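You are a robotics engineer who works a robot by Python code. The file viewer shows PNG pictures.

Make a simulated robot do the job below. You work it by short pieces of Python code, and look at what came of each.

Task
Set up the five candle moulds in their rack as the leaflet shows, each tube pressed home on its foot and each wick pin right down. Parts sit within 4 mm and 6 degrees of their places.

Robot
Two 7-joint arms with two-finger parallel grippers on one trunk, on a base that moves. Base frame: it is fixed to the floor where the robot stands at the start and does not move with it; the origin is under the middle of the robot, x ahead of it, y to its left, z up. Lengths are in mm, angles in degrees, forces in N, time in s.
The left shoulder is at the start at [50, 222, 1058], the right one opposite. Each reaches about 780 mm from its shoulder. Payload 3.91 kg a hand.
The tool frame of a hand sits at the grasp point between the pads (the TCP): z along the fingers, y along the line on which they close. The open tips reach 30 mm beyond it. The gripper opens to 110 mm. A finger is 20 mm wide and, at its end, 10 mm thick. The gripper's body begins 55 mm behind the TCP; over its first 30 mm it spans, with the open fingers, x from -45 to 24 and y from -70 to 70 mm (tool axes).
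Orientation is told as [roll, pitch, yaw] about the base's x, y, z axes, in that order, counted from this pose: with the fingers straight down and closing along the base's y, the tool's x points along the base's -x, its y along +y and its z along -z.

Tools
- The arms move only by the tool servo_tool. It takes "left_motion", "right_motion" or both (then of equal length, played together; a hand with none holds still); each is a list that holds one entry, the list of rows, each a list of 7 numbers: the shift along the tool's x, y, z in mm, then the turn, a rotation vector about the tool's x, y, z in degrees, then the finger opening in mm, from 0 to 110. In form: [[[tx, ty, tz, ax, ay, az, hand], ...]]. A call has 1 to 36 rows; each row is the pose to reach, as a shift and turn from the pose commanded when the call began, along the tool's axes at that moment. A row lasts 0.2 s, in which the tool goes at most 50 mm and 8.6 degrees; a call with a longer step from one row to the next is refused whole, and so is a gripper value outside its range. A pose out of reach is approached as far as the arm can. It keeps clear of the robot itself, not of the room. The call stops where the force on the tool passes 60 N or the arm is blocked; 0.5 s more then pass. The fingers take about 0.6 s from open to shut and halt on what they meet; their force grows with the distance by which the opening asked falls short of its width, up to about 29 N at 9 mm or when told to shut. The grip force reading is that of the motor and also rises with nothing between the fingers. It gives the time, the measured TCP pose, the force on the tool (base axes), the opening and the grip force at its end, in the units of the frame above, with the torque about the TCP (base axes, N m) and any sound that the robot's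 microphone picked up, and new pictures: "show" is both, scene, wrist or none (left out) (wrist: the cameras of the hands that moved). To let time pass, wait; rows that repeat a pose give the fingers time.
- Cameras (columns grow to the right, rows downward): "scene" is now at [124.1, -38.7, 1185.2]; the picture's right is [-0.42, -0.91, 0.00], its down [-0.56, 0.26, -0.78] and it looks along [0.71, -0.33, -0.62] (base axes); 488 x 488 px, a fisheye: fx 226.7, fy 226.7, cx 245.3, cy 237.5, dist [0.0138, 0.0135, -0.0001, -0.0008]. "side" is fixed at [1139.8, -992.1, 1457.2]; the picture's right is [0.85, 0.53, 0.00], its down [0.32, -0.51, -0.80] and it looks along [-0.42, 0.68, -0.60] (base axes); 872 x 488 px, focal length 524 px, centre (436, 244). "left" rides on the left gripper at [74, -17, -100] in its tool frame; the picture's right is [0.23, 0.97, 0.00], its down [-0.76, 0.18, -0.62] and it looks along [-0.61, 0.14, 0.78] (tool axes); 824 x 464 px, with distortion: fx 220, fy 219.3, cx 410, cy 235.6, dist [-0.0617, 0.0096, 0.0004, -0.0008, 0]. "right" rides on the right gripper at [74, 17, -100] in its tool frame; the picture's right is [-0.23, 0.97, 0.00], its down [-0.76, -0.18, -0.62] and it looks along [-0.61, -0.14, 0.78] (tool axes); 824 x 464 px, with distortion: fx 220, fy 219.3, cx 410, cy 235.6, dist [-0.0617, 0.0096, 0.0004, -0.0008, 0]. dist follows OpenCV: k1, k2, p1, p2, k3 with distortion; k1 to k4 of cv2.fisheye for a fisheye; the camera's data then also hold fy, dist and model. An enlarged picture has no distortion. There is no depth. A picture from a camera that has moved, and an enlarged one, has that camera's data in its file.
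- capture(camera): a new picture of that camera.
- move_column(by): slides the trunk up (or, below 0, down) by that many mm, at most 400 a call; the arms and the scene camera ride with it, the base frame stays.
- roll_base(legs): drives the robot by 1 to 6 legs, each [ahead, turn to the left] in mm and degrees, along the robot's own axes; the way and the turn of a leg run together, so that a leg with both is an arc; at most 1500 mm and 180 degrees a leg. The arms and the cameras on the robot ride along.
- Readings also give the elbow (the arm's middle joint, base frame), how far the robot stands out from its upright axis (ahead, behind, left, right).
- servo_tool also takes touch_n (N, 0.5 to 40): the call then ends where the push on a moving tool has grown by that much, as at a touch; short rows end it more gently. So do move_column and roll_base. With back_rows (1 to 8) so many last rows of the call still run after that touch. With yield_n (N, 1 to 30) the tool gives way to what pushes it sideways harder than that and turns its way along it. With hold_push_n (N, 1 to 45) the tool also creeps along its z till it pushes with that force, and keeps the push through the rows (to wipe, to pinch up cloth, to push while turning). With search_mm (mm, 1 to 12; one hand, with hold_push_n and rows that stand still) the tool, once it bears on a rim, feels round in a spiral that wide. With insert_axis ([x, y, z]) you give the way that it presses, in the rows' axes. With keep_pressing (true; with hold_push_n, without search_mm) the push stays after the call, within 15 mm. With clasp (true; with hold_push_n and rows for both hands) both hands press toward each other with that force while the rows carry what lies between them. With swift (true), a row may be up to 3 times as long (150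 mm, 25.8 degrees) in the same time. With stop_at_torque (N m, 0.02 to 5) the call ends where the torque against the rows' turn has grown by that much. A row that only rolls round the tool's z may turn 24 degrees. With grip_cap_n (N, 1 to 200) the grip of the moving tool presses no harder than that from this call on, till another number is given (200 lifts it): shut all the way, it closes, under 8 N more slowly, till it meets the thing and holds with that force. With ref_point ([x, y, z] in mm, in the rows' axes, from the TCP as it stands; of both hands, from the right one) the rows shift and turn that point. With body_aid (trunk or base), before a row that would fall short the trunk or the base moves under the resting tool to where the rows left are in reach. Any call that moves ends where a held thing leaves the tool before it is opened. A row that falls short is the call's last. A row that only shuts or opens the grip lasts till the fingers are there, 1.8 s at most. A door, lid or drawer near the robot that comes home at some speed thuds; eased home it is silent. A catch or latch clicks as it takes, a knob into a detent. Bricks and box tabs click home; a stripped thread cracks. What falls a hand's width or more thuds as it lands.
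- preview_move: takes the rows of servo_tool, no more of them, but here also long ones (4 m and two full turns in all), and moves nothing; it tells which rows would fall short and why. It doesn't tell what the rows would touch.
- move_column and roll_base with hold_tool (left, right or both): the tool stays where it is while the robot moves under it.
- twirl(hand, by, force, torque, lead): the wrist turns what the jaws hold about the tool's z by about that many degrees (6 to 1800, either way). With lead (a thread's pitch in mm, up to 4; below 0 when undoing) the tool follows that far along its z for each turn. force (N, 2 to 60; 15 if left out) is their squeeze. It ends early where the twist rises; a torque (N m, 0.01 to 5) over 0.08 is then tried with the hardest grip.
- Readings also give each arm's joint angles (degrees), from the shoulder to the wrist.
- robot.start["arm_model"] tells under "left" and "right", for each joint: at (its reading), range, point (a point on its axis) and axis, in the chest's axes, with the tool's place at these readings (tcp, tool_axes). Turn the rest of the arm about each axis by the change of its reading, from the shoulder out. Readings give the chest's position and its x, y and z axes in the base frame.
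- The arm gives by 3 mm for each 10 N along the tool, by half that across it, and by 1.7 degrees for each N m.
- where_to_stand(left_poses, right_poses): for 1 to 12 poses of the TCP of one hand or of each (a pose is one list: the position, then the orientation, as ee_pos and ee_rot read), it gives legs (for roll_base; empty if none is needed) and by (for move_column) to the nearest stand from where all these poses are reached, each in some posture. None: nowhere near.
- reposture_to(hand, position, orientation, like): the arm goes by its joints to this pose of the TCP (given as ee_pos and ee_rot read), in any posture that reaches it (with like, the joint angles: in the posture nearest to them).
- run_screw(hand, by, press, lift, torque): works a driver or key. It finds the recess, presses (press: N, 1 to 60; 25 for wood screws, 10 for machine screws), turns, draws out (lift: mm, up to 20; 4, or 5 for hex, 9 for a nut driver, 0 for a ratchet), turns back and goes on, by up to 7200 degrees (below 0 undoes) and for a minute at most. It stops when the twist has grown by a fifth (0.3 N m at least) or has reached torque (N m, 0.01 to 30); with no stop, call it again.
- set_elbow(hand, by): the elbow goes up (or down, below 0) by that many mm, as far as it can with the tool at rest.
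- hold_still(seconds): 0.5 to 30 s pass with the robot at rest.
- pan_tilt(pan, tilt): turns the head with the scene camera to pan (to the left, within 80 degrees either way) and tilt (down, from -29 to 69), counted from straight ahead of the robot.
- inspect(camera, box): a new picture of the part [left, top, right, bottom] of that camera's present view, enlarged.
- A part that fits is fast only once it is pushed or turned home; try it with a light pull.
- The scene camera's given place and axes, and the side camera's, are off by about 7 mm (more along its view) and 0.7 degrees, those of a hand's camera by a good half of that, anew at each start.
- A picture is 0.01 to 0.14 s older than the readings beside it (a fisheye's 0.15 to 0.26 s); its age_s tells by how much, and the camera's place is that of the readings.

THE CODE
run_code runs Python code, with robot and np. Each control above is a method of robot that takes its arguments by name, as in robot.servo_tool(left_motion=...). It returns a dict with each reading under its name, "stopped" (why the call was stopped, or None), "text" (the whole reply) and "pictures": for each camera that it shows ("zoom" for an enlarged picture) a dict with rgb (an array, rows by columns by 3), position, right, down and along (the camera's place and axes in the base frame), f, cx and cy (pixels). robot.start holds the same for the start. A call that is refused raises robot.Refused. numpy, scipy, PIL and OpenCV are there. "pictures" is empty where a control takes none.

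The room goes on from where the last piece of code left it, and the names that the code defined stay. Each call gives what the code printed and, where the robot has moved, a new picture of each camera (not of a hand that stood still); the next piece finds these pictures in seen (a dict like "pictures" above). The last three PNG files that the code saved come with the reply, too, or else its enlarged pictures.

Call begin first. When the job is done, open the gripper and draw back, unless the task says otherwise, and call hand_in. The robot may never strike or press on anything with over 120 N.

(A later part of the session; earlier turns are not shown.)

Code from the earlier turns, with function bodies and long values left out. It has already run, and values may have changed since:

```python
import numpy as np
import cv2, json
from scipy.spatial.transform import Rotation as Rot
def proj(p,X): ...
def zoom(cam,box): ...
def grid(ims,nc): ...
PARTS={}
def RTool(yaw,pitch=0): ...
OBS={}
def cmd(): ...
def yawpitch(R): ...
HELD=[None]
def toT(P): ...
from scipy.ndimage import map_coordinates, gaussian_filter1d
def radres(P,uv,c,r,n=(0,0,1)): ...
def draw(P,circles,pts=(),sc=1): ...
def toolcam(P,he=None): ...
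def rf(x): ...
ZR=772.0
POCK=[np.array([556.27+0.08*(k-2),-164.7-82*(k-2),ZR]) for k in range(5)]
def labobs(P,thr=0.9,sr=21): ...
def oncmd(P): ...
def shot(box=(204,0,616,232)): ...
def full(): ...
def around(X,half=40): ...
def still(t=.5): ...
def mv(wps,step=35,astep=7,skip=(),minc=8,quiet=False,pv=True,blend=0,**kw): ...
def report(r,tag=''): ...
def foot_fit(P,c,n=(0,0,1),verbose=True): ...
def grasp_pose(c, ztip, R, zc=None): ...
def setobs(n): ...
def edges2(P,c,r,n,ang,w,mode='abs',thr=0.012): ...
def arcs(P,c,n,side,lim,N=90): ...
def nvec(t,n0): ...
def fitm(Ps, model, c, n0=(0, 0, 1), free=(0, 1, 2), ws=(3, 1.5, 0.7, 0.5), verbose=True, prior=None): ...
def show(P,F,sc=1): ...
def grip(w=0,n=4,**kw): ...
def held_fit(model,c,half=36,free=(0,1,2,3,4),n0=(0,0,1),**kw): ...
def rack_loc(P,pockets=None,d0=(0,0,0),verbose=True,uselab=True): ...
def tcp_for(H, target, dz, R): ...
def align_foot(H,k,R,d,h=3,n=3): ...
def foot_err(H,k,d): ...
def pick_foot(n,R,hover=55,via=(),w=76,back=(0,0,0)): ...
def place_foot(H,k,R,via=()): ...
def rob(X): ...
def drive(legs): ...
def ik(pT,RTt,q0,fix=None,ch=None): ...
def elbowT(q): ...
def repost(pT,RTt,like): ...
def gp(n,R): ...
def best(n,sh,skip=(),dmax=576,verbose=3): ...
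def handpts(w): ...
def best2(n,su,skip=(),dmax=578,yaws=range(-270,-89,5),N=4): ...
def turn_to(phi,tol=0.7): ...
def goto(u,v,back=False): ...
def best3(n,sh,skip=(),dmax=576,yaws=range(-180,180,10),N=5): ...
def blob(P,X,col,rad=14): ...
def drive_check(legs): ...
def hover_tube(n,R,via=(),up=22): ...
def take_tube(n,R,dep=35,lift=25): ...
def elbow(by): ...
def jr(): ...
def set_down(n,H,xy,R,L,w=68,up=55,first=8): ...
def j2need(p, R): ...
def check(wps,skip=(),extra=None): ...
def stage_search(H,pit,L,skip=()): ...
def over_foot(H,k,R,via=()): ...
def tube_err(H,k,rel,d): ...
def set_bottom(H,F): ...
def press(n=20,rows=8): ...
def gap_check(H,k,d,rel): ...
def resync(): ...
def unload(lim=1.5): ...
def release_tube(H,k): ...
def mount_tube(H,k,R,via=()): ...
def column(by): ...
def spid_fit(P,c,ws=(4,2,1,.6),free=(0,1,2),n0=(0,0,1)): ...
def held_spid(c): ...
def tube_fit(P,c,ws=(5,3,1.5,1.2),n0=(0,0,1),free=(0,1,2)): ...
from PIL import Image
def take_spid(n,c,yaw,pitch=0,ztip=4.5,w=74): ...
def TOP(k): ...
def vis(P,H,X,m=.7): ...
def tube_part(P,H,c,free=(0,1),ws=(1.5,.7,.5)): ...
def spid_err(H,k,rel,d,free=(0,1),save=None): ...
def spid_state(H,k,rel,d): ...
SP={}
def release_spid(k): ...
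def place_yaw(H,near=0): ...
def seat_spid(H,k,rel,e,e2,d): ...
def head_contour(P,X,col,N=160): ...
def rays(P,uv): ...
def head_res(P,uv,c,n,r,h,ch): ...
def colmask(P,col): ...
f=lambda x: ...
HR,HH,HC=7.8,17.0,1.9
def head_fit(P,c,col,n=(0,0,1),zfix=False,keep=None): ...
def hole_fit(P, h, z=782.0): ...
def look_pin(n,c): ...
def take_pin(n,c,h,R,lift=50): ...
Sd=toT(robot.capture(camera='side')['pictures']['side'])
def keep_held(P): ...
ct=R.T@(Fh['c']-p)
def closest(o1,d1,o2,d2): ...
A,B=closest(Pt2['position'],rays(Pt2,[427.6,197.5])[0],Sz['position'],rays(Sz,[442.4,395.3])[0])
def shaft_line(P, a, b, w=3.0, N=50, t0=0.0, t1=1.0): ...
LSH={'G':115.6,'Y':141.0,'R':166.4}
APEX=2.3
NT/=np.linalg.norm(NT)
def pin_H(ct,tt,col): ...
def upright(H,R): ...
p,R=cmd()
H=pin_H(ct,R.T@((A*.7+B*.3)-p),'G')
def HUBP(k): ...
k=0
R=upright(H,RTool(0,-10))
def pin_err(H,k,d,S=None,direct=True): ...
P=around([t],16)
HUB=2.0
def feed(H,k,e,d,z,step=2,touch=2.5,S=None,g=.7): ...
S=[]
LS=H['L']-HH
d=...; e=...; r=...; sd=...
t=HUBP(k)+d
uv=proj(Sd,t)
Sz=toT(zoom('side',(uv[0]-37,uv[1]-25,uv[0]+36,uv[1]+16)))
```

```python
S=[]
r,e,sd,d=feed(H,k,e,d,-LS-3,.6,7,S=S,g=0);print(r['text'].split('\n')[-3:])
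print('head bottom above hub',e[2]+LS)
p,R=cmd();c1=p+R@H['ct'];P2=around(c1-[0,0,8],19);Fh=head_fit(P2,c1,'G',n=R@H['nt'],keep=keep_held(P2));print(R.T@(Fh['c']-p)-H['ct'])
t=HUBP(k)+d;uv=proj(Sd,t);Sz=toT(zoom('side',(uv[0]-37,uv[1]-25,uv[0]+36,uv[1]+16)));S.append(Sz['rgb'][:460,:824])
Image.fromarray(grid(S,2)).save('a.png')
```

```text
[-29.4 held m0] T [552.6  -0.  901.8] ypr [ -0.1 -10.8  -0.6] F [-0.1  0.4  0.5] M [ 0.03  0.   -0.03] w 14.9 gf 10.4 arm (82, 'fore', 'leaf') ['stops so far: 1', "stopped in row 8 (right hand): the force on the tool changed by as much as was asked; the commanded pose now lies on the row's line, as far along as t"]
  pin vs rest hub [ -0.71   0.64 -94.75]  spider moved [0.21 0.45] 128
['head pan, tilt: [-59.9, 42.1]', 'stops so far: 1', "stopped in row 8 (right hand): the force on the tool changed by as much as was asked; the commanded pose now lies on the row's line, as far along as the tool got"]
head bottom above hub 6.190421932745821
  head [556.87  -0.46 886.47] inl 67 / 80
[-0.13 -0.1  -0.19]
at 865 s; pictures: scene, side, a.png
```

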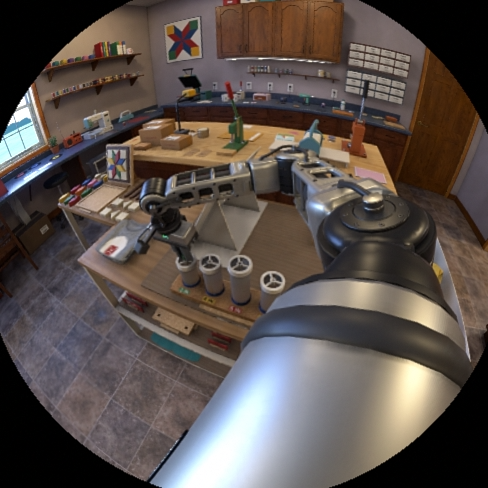

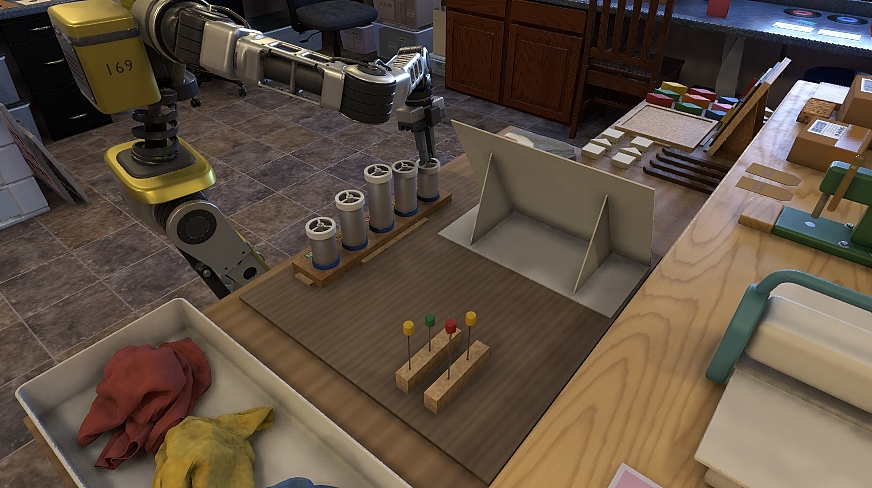

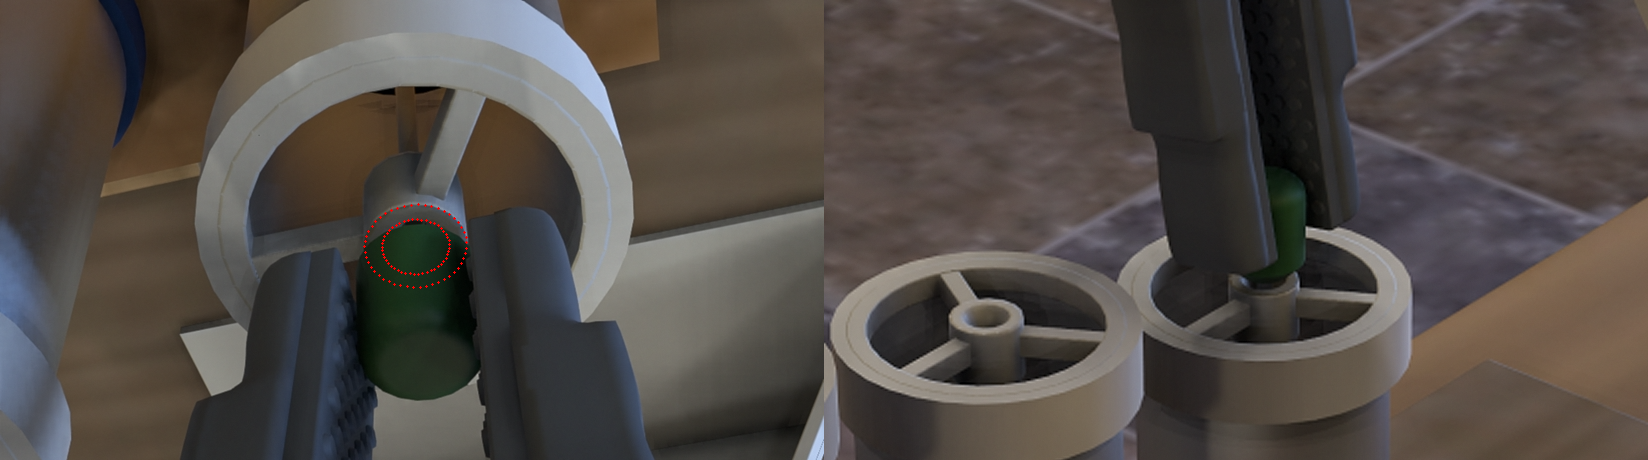

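```python
import os,glob
print(os.getcwd(),[(f,os.path.getsize(f)) for f in sorted(glob.glob('*.png'),key=os.path.getmtime)])
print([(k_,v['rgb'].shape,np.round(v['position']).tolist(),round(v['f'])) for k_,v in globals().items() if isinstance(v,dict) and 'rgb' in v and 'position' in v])
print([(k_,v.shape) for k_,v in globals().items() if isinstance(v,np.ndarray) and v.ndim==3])
```

```text
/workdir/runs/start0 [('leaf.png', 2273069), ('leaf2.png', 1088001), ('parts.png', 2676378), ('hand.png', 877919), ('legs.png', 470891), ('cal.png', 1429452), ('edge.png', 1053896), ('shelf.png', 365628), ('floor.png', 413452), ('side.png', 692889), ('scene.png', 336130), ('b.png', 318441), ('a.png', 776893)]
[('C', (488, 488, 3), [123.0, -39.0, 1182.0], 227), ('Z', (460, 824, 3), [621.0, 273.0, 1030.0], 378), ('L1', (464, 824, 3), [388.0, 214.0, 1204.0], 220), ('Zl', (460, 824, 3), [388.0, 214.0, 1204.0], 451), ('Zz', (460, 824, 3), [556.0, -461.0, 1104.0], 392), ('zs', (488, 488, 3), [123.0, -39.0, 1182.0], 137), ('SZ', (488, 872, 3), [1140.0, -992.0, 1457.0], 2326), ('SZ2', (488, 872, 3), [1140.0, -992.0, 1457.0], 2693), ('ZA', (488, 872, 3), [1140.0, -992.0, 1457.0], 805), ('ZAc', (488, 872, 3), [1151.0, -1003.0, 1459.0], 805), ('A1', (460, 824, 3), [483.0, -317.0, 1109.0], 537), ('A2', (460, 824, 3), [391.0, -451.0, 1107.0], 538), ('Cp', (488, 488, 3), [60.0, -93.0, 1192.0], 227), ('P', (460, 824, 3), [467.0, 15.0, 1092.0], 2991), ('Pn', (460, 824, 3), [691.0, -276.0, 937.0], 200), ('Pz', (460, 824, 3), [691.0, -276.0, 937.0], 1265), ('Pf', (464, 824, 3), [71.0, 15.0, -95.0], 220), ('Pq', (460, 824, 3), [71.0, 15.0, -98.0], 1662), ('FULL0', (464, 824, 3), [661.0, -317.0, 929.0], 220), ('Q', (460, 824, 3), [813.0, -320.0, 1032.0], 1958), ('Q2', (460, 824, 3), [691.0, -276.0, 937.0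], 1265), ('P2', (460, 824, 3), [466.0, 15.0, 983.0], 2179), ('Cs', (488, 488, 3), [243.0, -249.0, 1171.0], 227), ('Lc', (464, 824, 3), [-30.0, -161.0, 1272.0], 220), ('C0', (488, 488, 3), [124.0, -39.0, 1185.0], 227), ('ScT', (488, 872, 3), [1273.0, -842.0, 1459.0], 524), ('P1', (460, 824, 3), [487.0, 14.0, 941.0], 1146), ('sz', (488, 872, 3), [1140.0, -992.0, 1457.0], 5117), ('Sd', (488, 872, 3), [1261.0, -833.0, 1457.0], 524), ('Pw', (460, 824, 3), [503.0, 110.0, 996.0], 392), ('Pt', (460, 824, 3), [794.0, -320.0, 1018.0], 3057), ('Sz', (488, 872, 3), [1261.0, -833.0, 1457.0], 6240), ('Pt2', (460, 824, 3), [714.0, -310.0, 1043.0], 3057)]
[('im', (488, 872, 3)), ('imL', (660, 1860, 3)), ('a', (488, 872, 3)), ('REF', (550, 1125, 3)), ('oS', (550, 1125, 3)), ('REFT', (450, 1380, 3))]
at 865 s; pictures: none, as the robot has not moved
```

View /workdir/runs/start0/leaf.png

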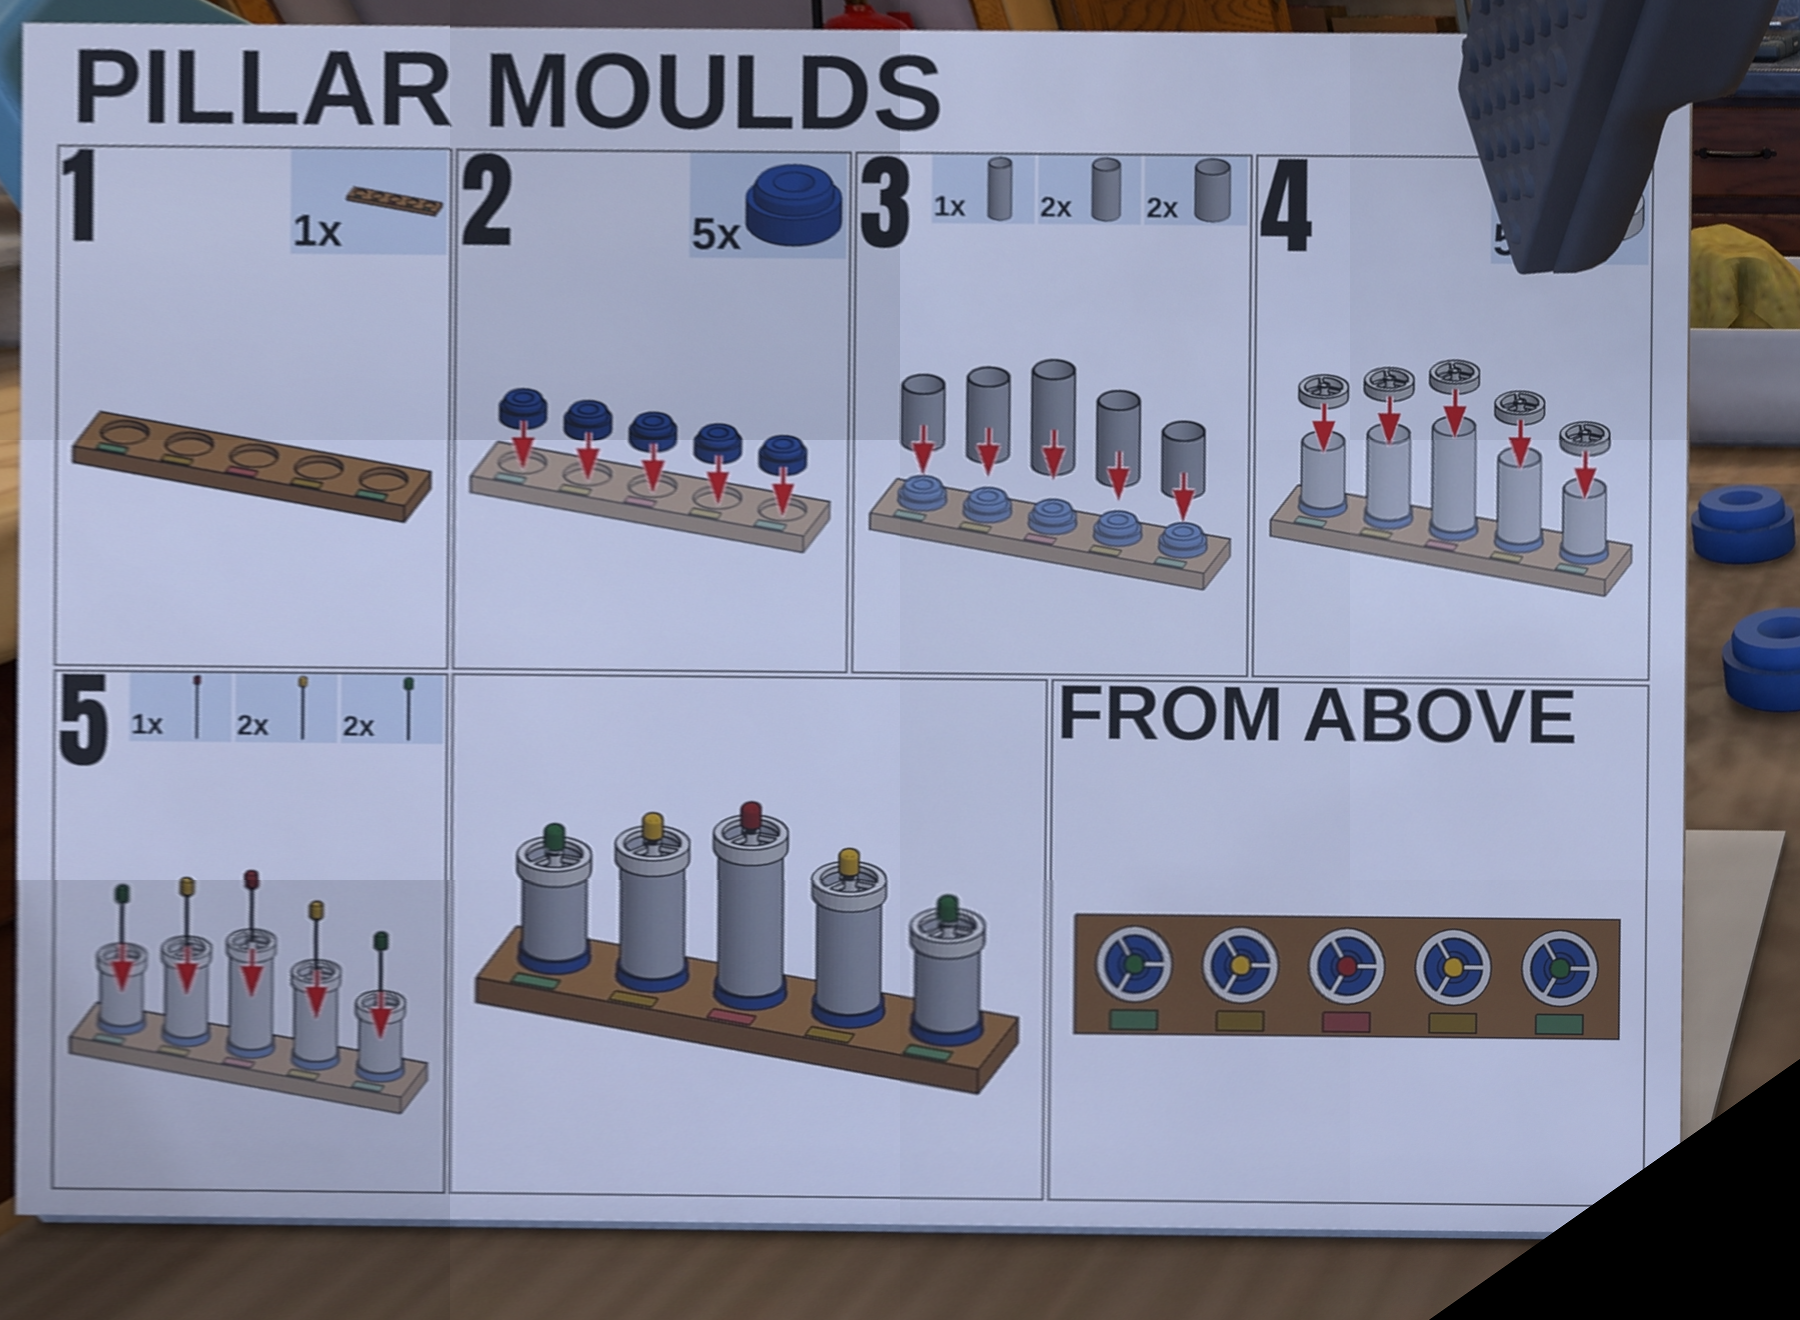

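View /workdir/runs/start0/leaf2.png

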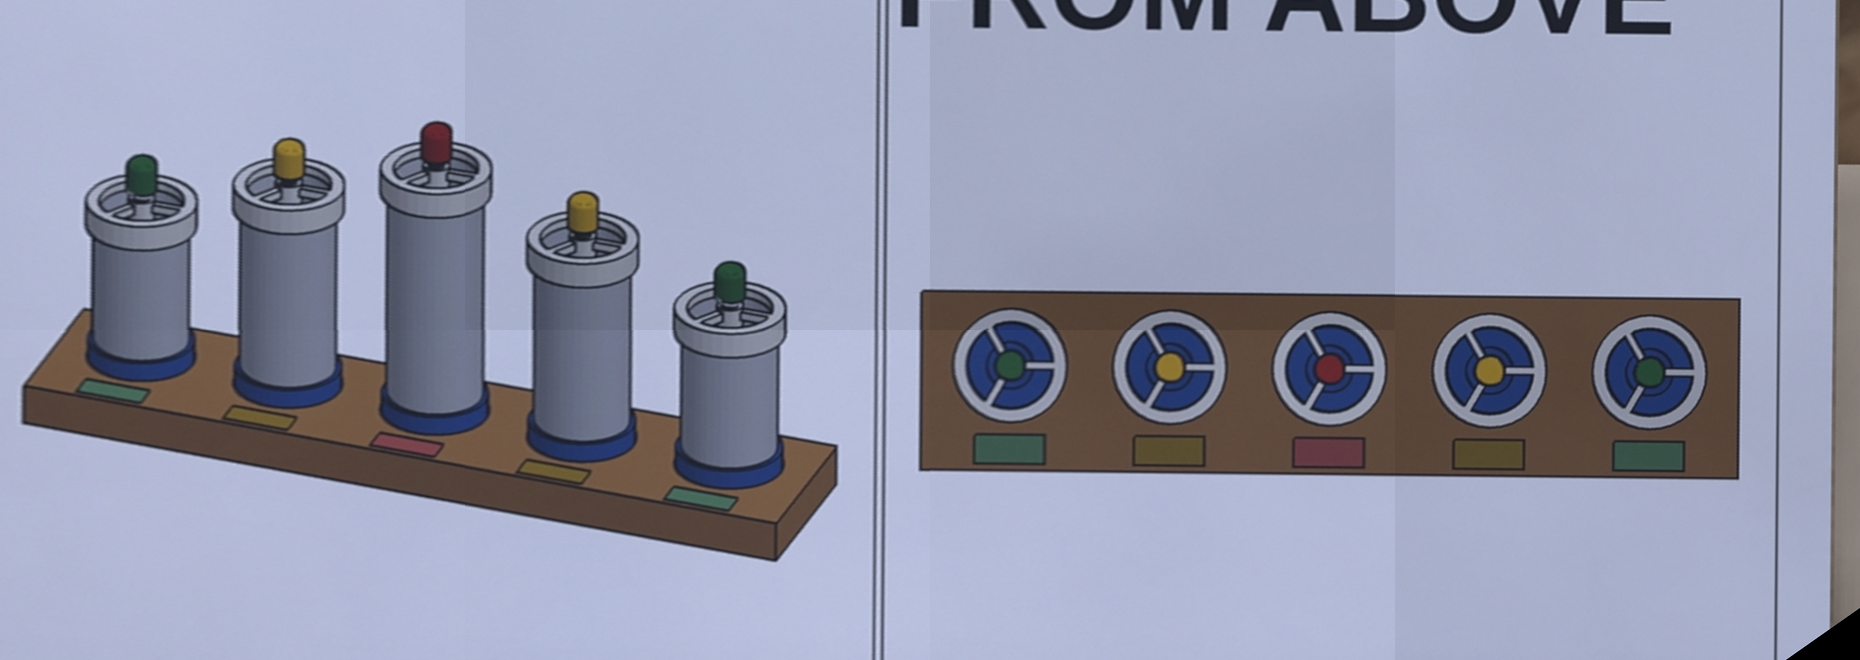

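```python
L2=np.array(Image.open('leaf2.png').convert('RGB'))
Image.fromarray(grid([cv2.resize(L2[y:y+120,x:x+140],None,fx=6,fy=6,interpolation=cv2.INTER_CUBIC) for x,y in((366,110),(660,250))],2)).save('b.png')
PH={}
def release_pin(k,col):
    HELD[0]=None;grip(30,n=4,quiet=True);top=HUBP(k)[2]+22
    OBS['h%d'%k]=(POCK[k][:2],8.5,ZR,top+1)
    mv([(cmd()[0]+[0,0,32],None)],step=6,minc=-30)
    return check_pin(k,col)
def check_pin(k,col):
    still();d=rack_loc(shot(),pockets=(),verbose=False);t=HUBP(k)+d
    P=around([t,t+[0,0,20]],33);F=fitm([P],[(29.3,0,'-',0,0),(22.35,0,'+',0,0)],t-[0,0,HUB],ws=(2.5,1.2,.6,.5),free=(0,1,2),verbose=True)
    P2=around(t+[0,0,14],19);Fh=head_fit(P2,t+[0,0,22],col);PH[k]=Fh['c']-F['c'];print('  head top above ring',PH[k].round(2),'ring rel',(F['c']-POCK[k]-d).round(2),SP[k])
    uv=proj(Sd,t);Sz=toT(zoom('side',(uv[0]-37,uv[1]-25,uv[0]+36,uv[1]+16)))
    Image.fromarray(grid([show(P,F),Sz['rgb'][:460,:824]],2)).save('a.png')
release_pin(k,'G')
```

```text
[6.6 fing h0] T [552.6  -2.3 934.8] ypr [  0.1 -10.7  -0.6] F [-0.2  0.2  0.2] M [0. 0. 0.] w 30.0 gf 0.1 arm (98, 'fore', 'leaf') ['stops so far: 1']
  fit [557.3    1.11 861.25   0.     0.  ] inl 191 / 206 med [-0.08, 0.07]
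  head [556.53   1.49 887.48] inl 155 / 160
  head top above ring [-0.77  0.38 26.23] ring rel [ 1.22 -0.37 90.26] [ 0.79 -0.79 90.66]
at 869 s; pictures: scene, right, side, b.png, a.png
```

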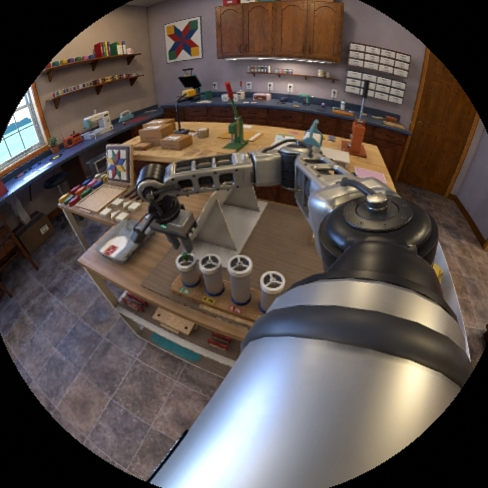

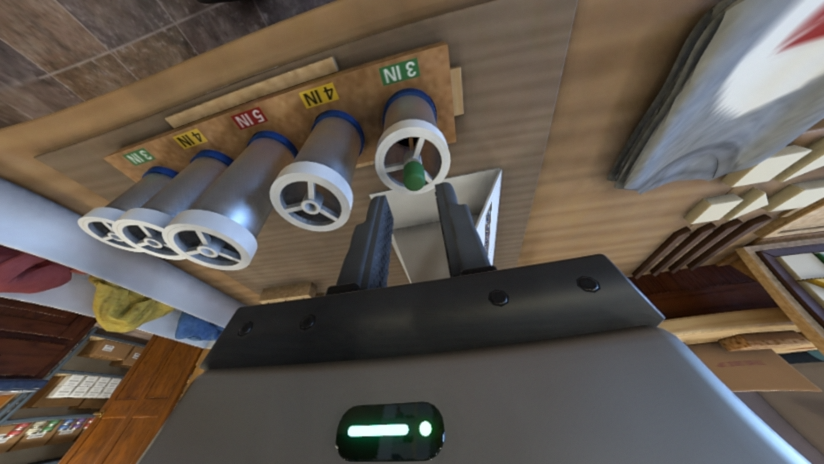

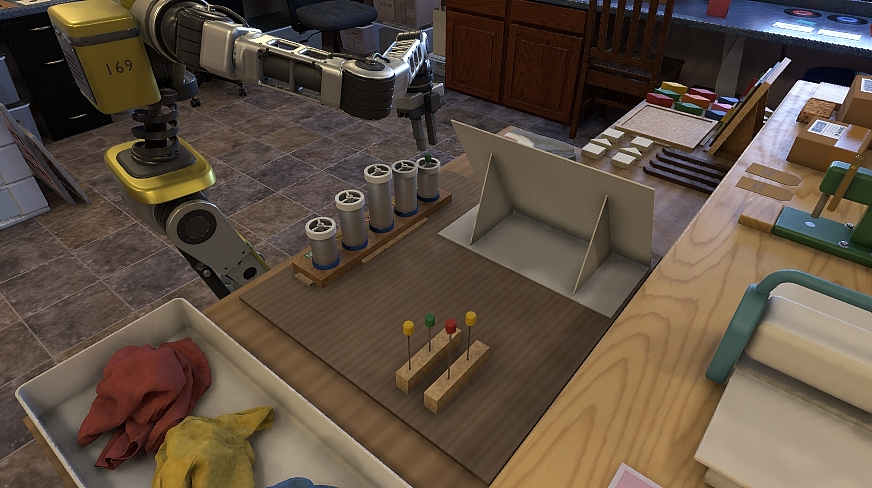

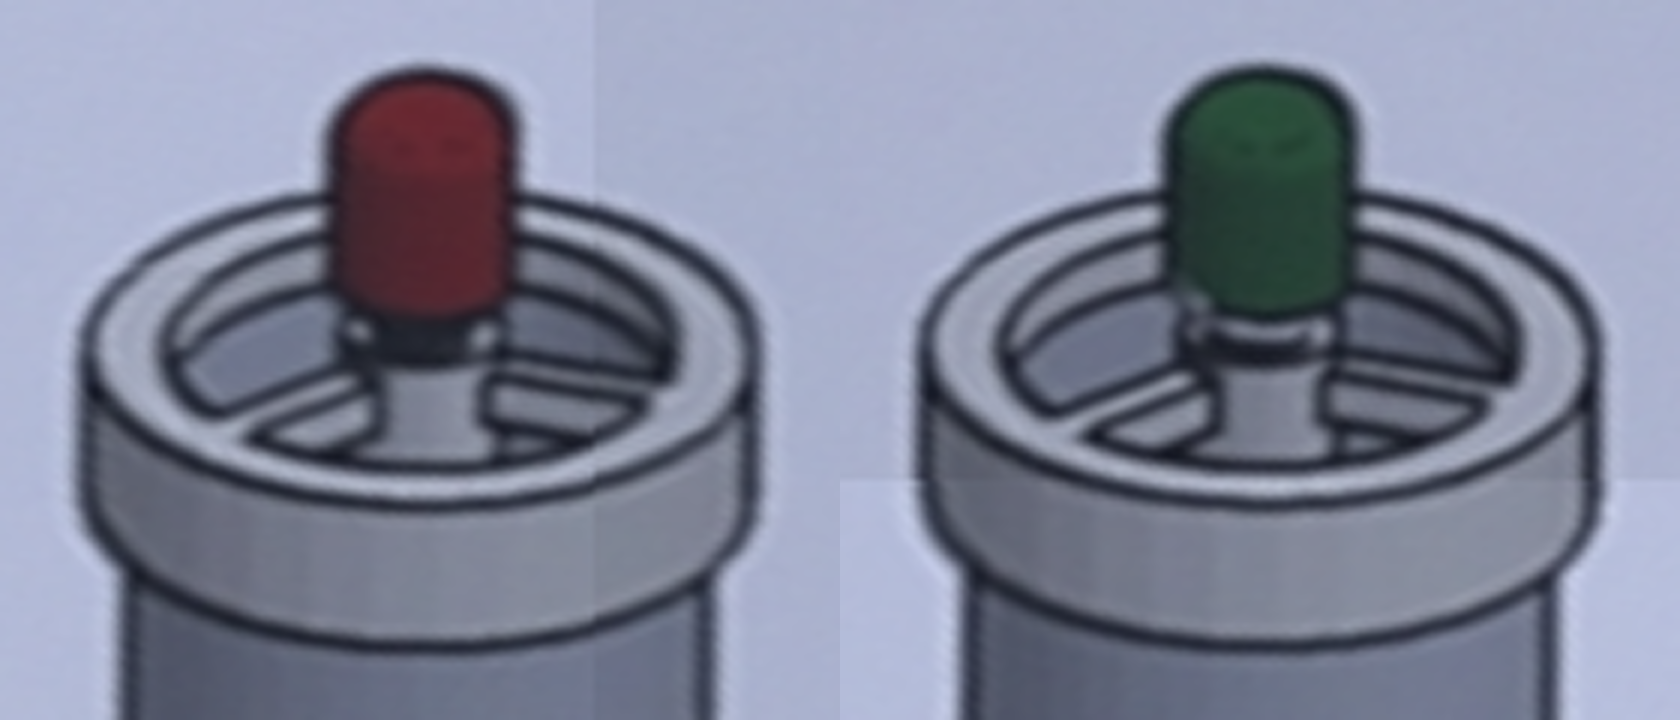

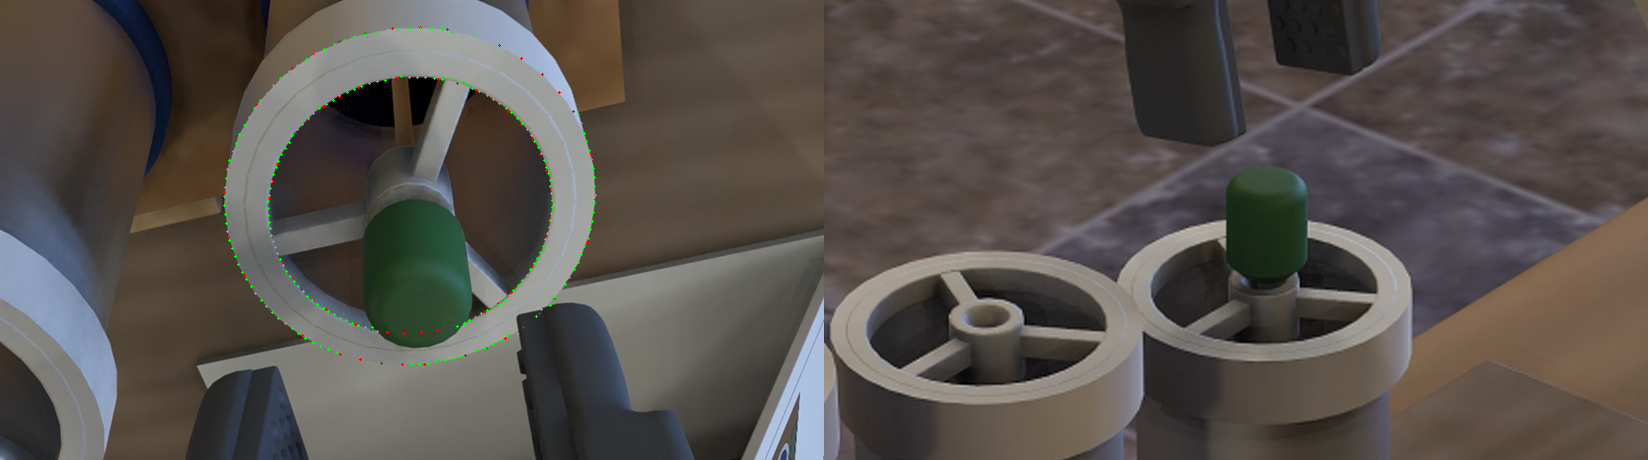

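```python
n='pY2';c=PARTS[n]+[1,-1.5,-.5];R=RTool(0,-10)
mv([(np.array([548,-5,1000.]),R,32),(np.array([548,-150,1005.]),R),(np.array([700,-250,1005.]),R)],step=22,minc=10,blend=.4);jr()
mv([(grasp_pose(c,c[2]+60,R,c[2]+60)-[40,0,0],R),(grasp_pose(c,c[2]+30,R,c[2]-8),R),(grasp_pose(c,c[2]+10,R,c[2]-8),R)],step=16,minc=6,blend=.4);jr()
c,h=look_pin(n,c)
```

```text
[29.2 fing h0] T [ 701.7 -252.8 1006.1] ypr [ -0. -10.   0.] F [-0.3 -0.5  0.1] M [-0.    0.01  0.01] w 32.2 gf 0.0 arm (222, 'fore', 'leaf') ['stops so far: 1']
   q [70.3, 121.2, -77.1, 122.8, -93.8, 80.2, -94.7] elbow [ 616. -534. 1234.]
[8.5 fing pR] T [ 938.6 -361.9  937.1] ypr [ -0.  -10.1   0. ] F [0.4 0.6 0.4] M [-0.01 -0.03  0.05] w 32.2 gf 0.1 arm (158, 'fore', 'pR') ['stops so far: 1']
   q [76.4, 106.7, -99.7, 56.2, -78.9, 64.7, -149.9] elbow [ 652. -475. 1198.]
  head [ 945.2  -362.61  894.48] inl 139 / 160
  hole [ 942.98 -359.5   782.  ] width 4.4
at 878 s; pictures: scene, right, side, a.png
```

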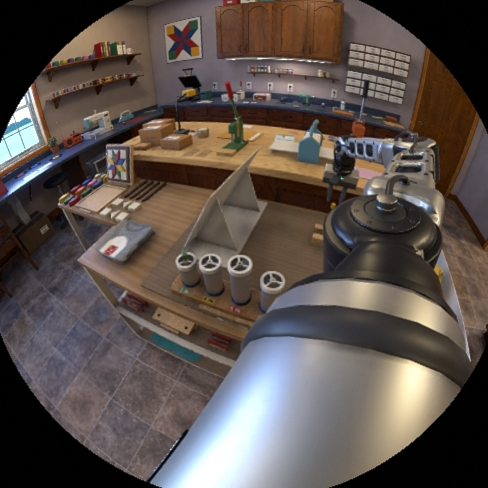

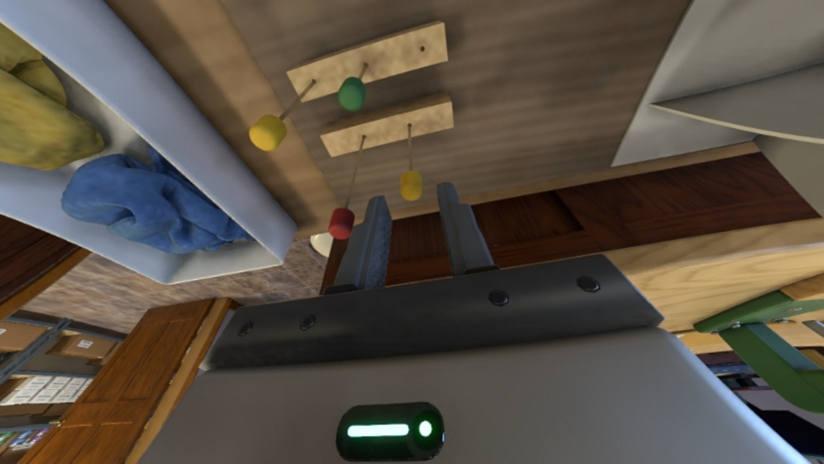

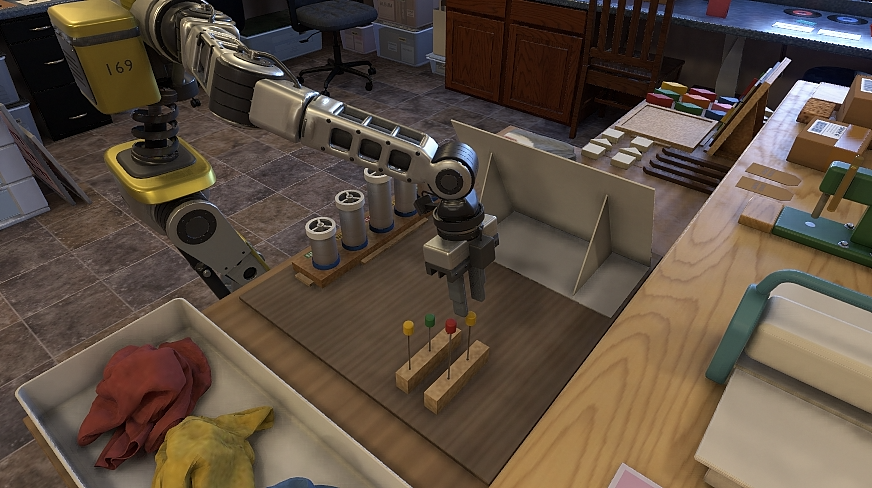

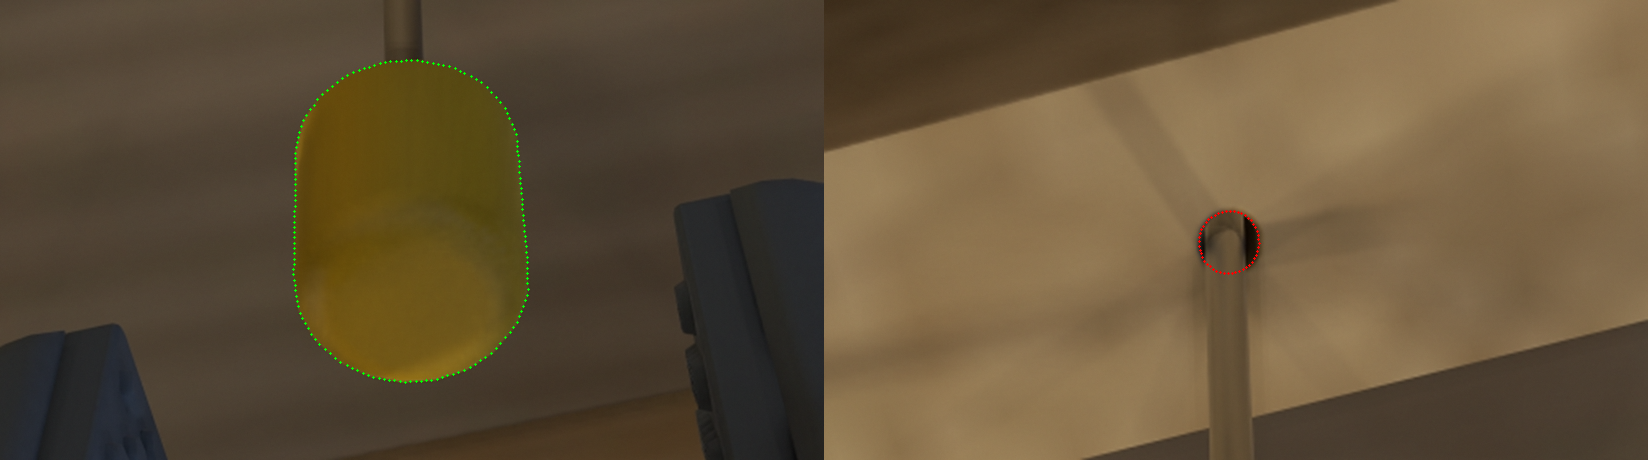

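```python
def find_tip(P,a,b,w=4.0):
    # a: head top, b: guess for the end of the shaft's full width; returns pixel of that end's centre
    for w_ in(w,1.0):
        o=shaft_line(P,a,b,w=w_,N=40,t0=1-30/np.linalg.norm(b-a),t1=1-9/np.linalg.norm(b-a))
        s=np.cross(b-a,b-P['position']);s/=np.linalg.norm(s);b=b+s*np.median(o[:,1]/o[:,0])
    ax=(b-a)/np.linalg.norm(b-a);g=cv2.GaussianBlur(np.log(P['rgb'].astype(np.float32)+12),(0,0),1.2);ts=np.arange(-14,18,.1)
    def samp(off):
        uv=proj(P,b+ts[:,None]*ax+off*s);return np.stack([map_coordinates(g[...,k],[uv[:,1],uv[:,0]],order=1,mode='nearest') for k in range(3)],-1)
    bg=(samp(2.4)+samp(-2.4))/2;v=np.mean([np.linalg.norm(samp(x)-bg,axis=1) for x in(-.5,0,.5)],0)
    v=np.minimum(v,np.percentile(v[:60],30));lvl=np.median(v[:60]);cs=np.cumsum(v-lvl*.55);end=b+ts[cs.argmax()]*ax
    D=end-P['position'];D/=np.linalg.norm(D);sn=np.linalg.norm(np.cross(D,ax));back=max(1.42*abs(D@ax)/sn,APEX*.75)
    return proj(P,end-ax*back)
def measure_pin(ct,col):
    still();p,R=cmd();c1=p+R@ct;P2=around(c1-[0,0,8],19);Fh=head_fit(P2,c1,col,keep=keep_held(P2));c1=Fh['c'];ct=R.T@(c1-p);L=LSH[col]
    b=c1-[0,0,L];Pt=around(b+[0,0,4],16);uvt=find_tip(Pt,c1,b);D=rays(Pt,uvt)[0];A=Pt['position']+D*((c1[2]-L-Pt['position'][2])/D[2])
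    uv=proj(Sd,np.array([c1,b]));m=uv.mean(0);Sz=toT(zoom('side',(m[0]-91,m[1]-51,m[0]+91,m[1]+51)))
    o=shaft_line(Sz,c1,A,N=60,t0=.25,t1=.95);pf=np.polyfit(o[:,0],o[:,1],1);uvs=find_tip(Sz,c1,A);A2,B2=closest(Pt['position'],D,Sz['position'],rays(Sz,uvs)[0])
    print('  head tool',ct.round(2),'tip-head',(A-c1).round(2),'tri',(A2-c1).round(2),(B2-c1).round(2),'side slope/offset',pf.round(2))
    Image.fromarray(grid([draw(Pt,[],[uvt]),draw(Sz,[],[uvs,proj(Sz,A),proj(Sz,c1)])],2)).save('a.png')
    return pin_H(ct,R.T@(A-p),col)
ct=take_pin(n,c,h,R)
p,R=cmd();HELD[0]=np.array([ct+R.T@[0,0,-z] for z in np.arange(0,145,4)])
mv([(p+[0,12,10],None),(p+[-30,40,14],None),(p+[-140,50,20],None)],step=14,minc=10)
H=measure_pin(ct,'Y')
```

```text
[9.5 fing pR] T [ 939.2 -359.1  910.5] ypr [ -0.2 -10.2   0.1] F [-0.2 -0.   0.6] M [ 0.03 -0.02  0.  ] w 32.2 gf 0.0 arm (132, 'fore', 'pR') ['stops so far: 1']
[26.5 fing pR] T [ 939.2 -359.1  910.5] ypr [ -0.2 -10.2   0.1] F [-0.5  0.2 -0.2] M [0.03 0.02 0.  ] w 15.1 gf 10.4 arm (132, 'fore', 'pR') ['stops so far: 1']
[26.5 fing pR] T [ 939.7 -360.   940. ] ypr [ -0.2 -10.2   0.1] F [ 0.3 -0.4 -0.6] M [0.01 0.   0.01] w 15.1 gf 11.1 arm (161, 'fore', 'pR') ['stops so far: 1']
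[29.8 fing pR] T [ 940.3 -361.3  959.4] ypr [ -0.2 -10.2   0.1] F [-0.2  0.5 -0.1] M [-0.01  0.02  0.01] w 15.1 gf 10.7 arm (180, 'fore', 'pR') ['stops so far: 1']
[21.5 held b2] T [ 798.5 -311.   982. ] ypr [ -0.2 -10.3   0.1] F [ 0.1  0.3 -0.3] M [-0.04  0.    0.  ] w 15.1 gf 10.5 arm (253, 'fore', 'leaf') ['stops so far: 1']
  head [ 806.46 -309.78  965.46] inl 59 / 101
  head tool [-3.89  0.19 15.99] tip-head [  -4.62    0.35 -141.  ] tri [  -5.05    0.41 -139.84] [  -6.21   -1.03 -140.19] side slope/offset [-0.87 -1.1 ]
at 890 s; pictures: scene, right, side, a.png
```

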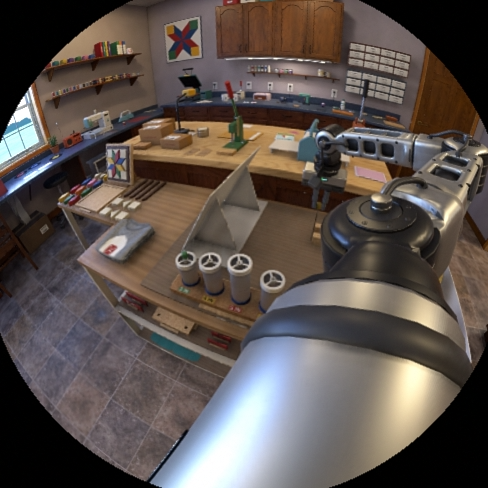

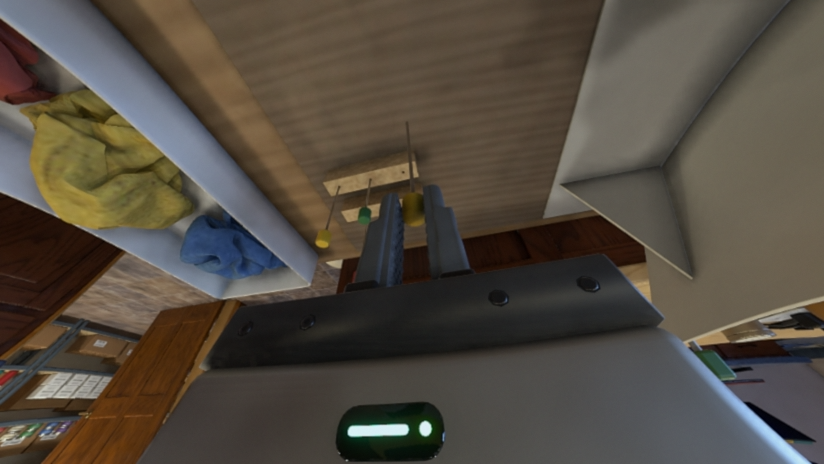

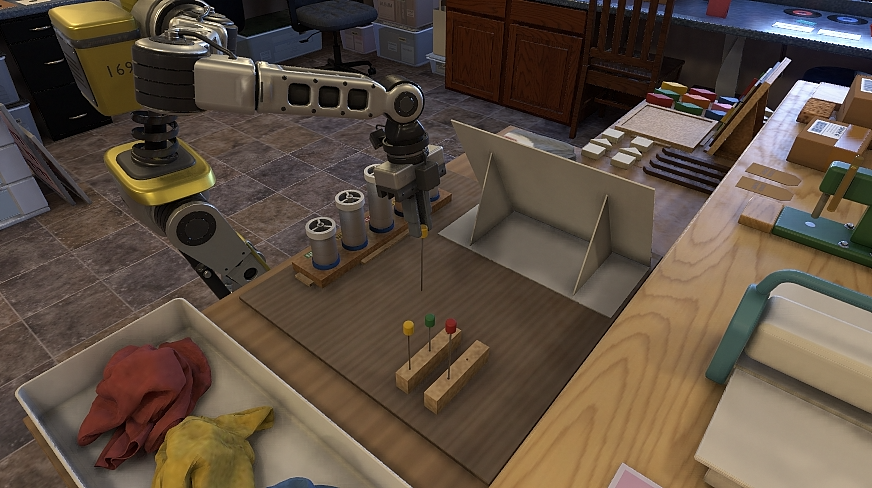

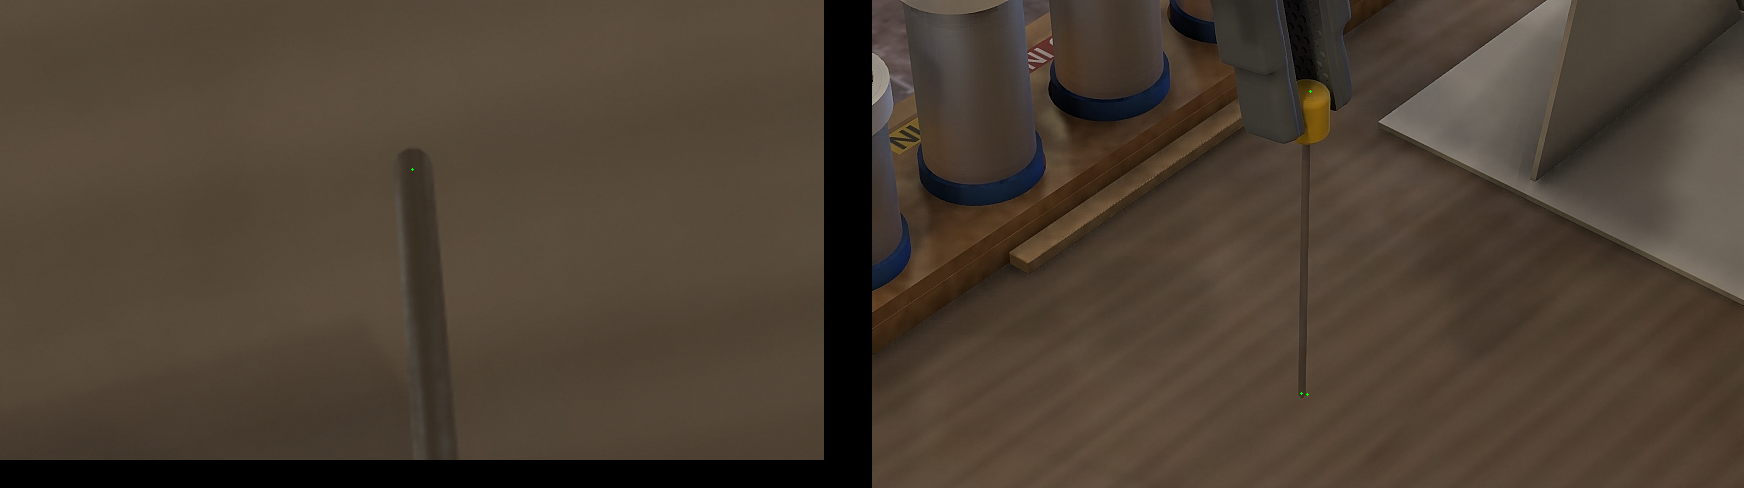

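```python
def side_hub(k,d,S):
    t=HUBP(k)+d;uv=proj(Sd,t);Sz=toT(zoom('side',(uv[0]-37,uv[1]-28,uv[0]+36,uv[1]+13)));S.append(Sz['rgb'][:460,:824]);return Sz
def over_hub(H,k,via):
    R=upright(H,RTool(*H.get('yp',(0,-10))));print(yawpitch(R))
    mv([(tcp_for(H,v,-H['L'],R),R) for v in via]+[(tcp_for(H,HUBP(k)+[0,0,35],-H['L'],R),R)],step=16,minc=14,blend=.4);jr()
    mv([(tcp_for(H,HUBP(k)+[0,0,14],-H['L'],R),R)],step=7,minc=5,blend=.4)
    S=[];still();d=rack_loc(shot(),pockets=());e,sd,d=pin_err(H,k,d,S);assert np.linalg.norm(sd)<2;SP[k][:2]+=sd[:2];e[:2]-=sd[:2];side_hub(k,d,S)
    mv([(cmd()[0]-e+[0,0,4],None)],step=3,minc=-10,touch_n=2);e,sd,d=pin_err(H,k,d,S);side_hub(k,d,S)
    Image.fromarray(grid(S,2)).save('a.png');return e,d
k=1
p,R=cmd();H=pin_H(H['ct'],H['ct']-(H['L']-APEX)*H['nt']+R.T@[-.4,0,0],'Y')
e,d=over_hub(H,k,[[720,-260,940],[600,-150,942],[565,-95,935]])
```

```text
[  0.03 -11.75  -0.14]
[26.1 held m2] T [ 550.3  -80.7 1083.1] ypr [ -0.1 -11.4   0. ] F [-0.1 -0.  -0.4] M [-0.02 -0.01  0.01] w 15.1 gf 10.4 arm (213, 'fore', 'leaf') ['stops so far: 1']
   q [79.5, 73.3, -61.4, 119.9, -93.0, 114.4, -55.1] elbow [ 666. -308. 1183.]
[10.9 held m1] T [ 550.1  -81.9 1061.2] ypr [  0.2 -11.9  -0.2] F [ 0.3 -0.2 -1. ] M [-0.    0.01  0.03] w 15.1 gf 10.6 arm (201, 'fore', 'leaf') ['stops so far: 1']
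  rack d [-0.17  0.08 -2.19] pockets [] labs [(0, [-0.1, 0.1]), (1, [-0.0, 0.1]), (2, [-0.0, -0.1]), (3, [-0.1, -0.0]), (4, [-0.0, -0.1]), (5, [0.0, -0.0]), (6, [0.1, -0.0]), (7, [-0.0, 0.0]), (8, [0.1, 0.2]), (9, [0.1, 0.3])]
  pin vs rest hub [ 0.25 -0.49 15.62]  spider moved [ 0.39 -0.34] 213
[-1.4 held m1] T [ 549.5  -80.9 1051.6] ypr [  0.2 -11.9  -0.1] F [0.6 0.7 0.5] M [-0.03  0.05 -0.05] w 15.1 gf 10.3 arm (195, 'fore', 'leaf') ['stops so far: 1']
  pin vs rest hub [-0.82 -0.29  4.44]  spider moved [ 0.07 -0.04] 212
at 900 s; pictures: scene, right, side, a.png
```

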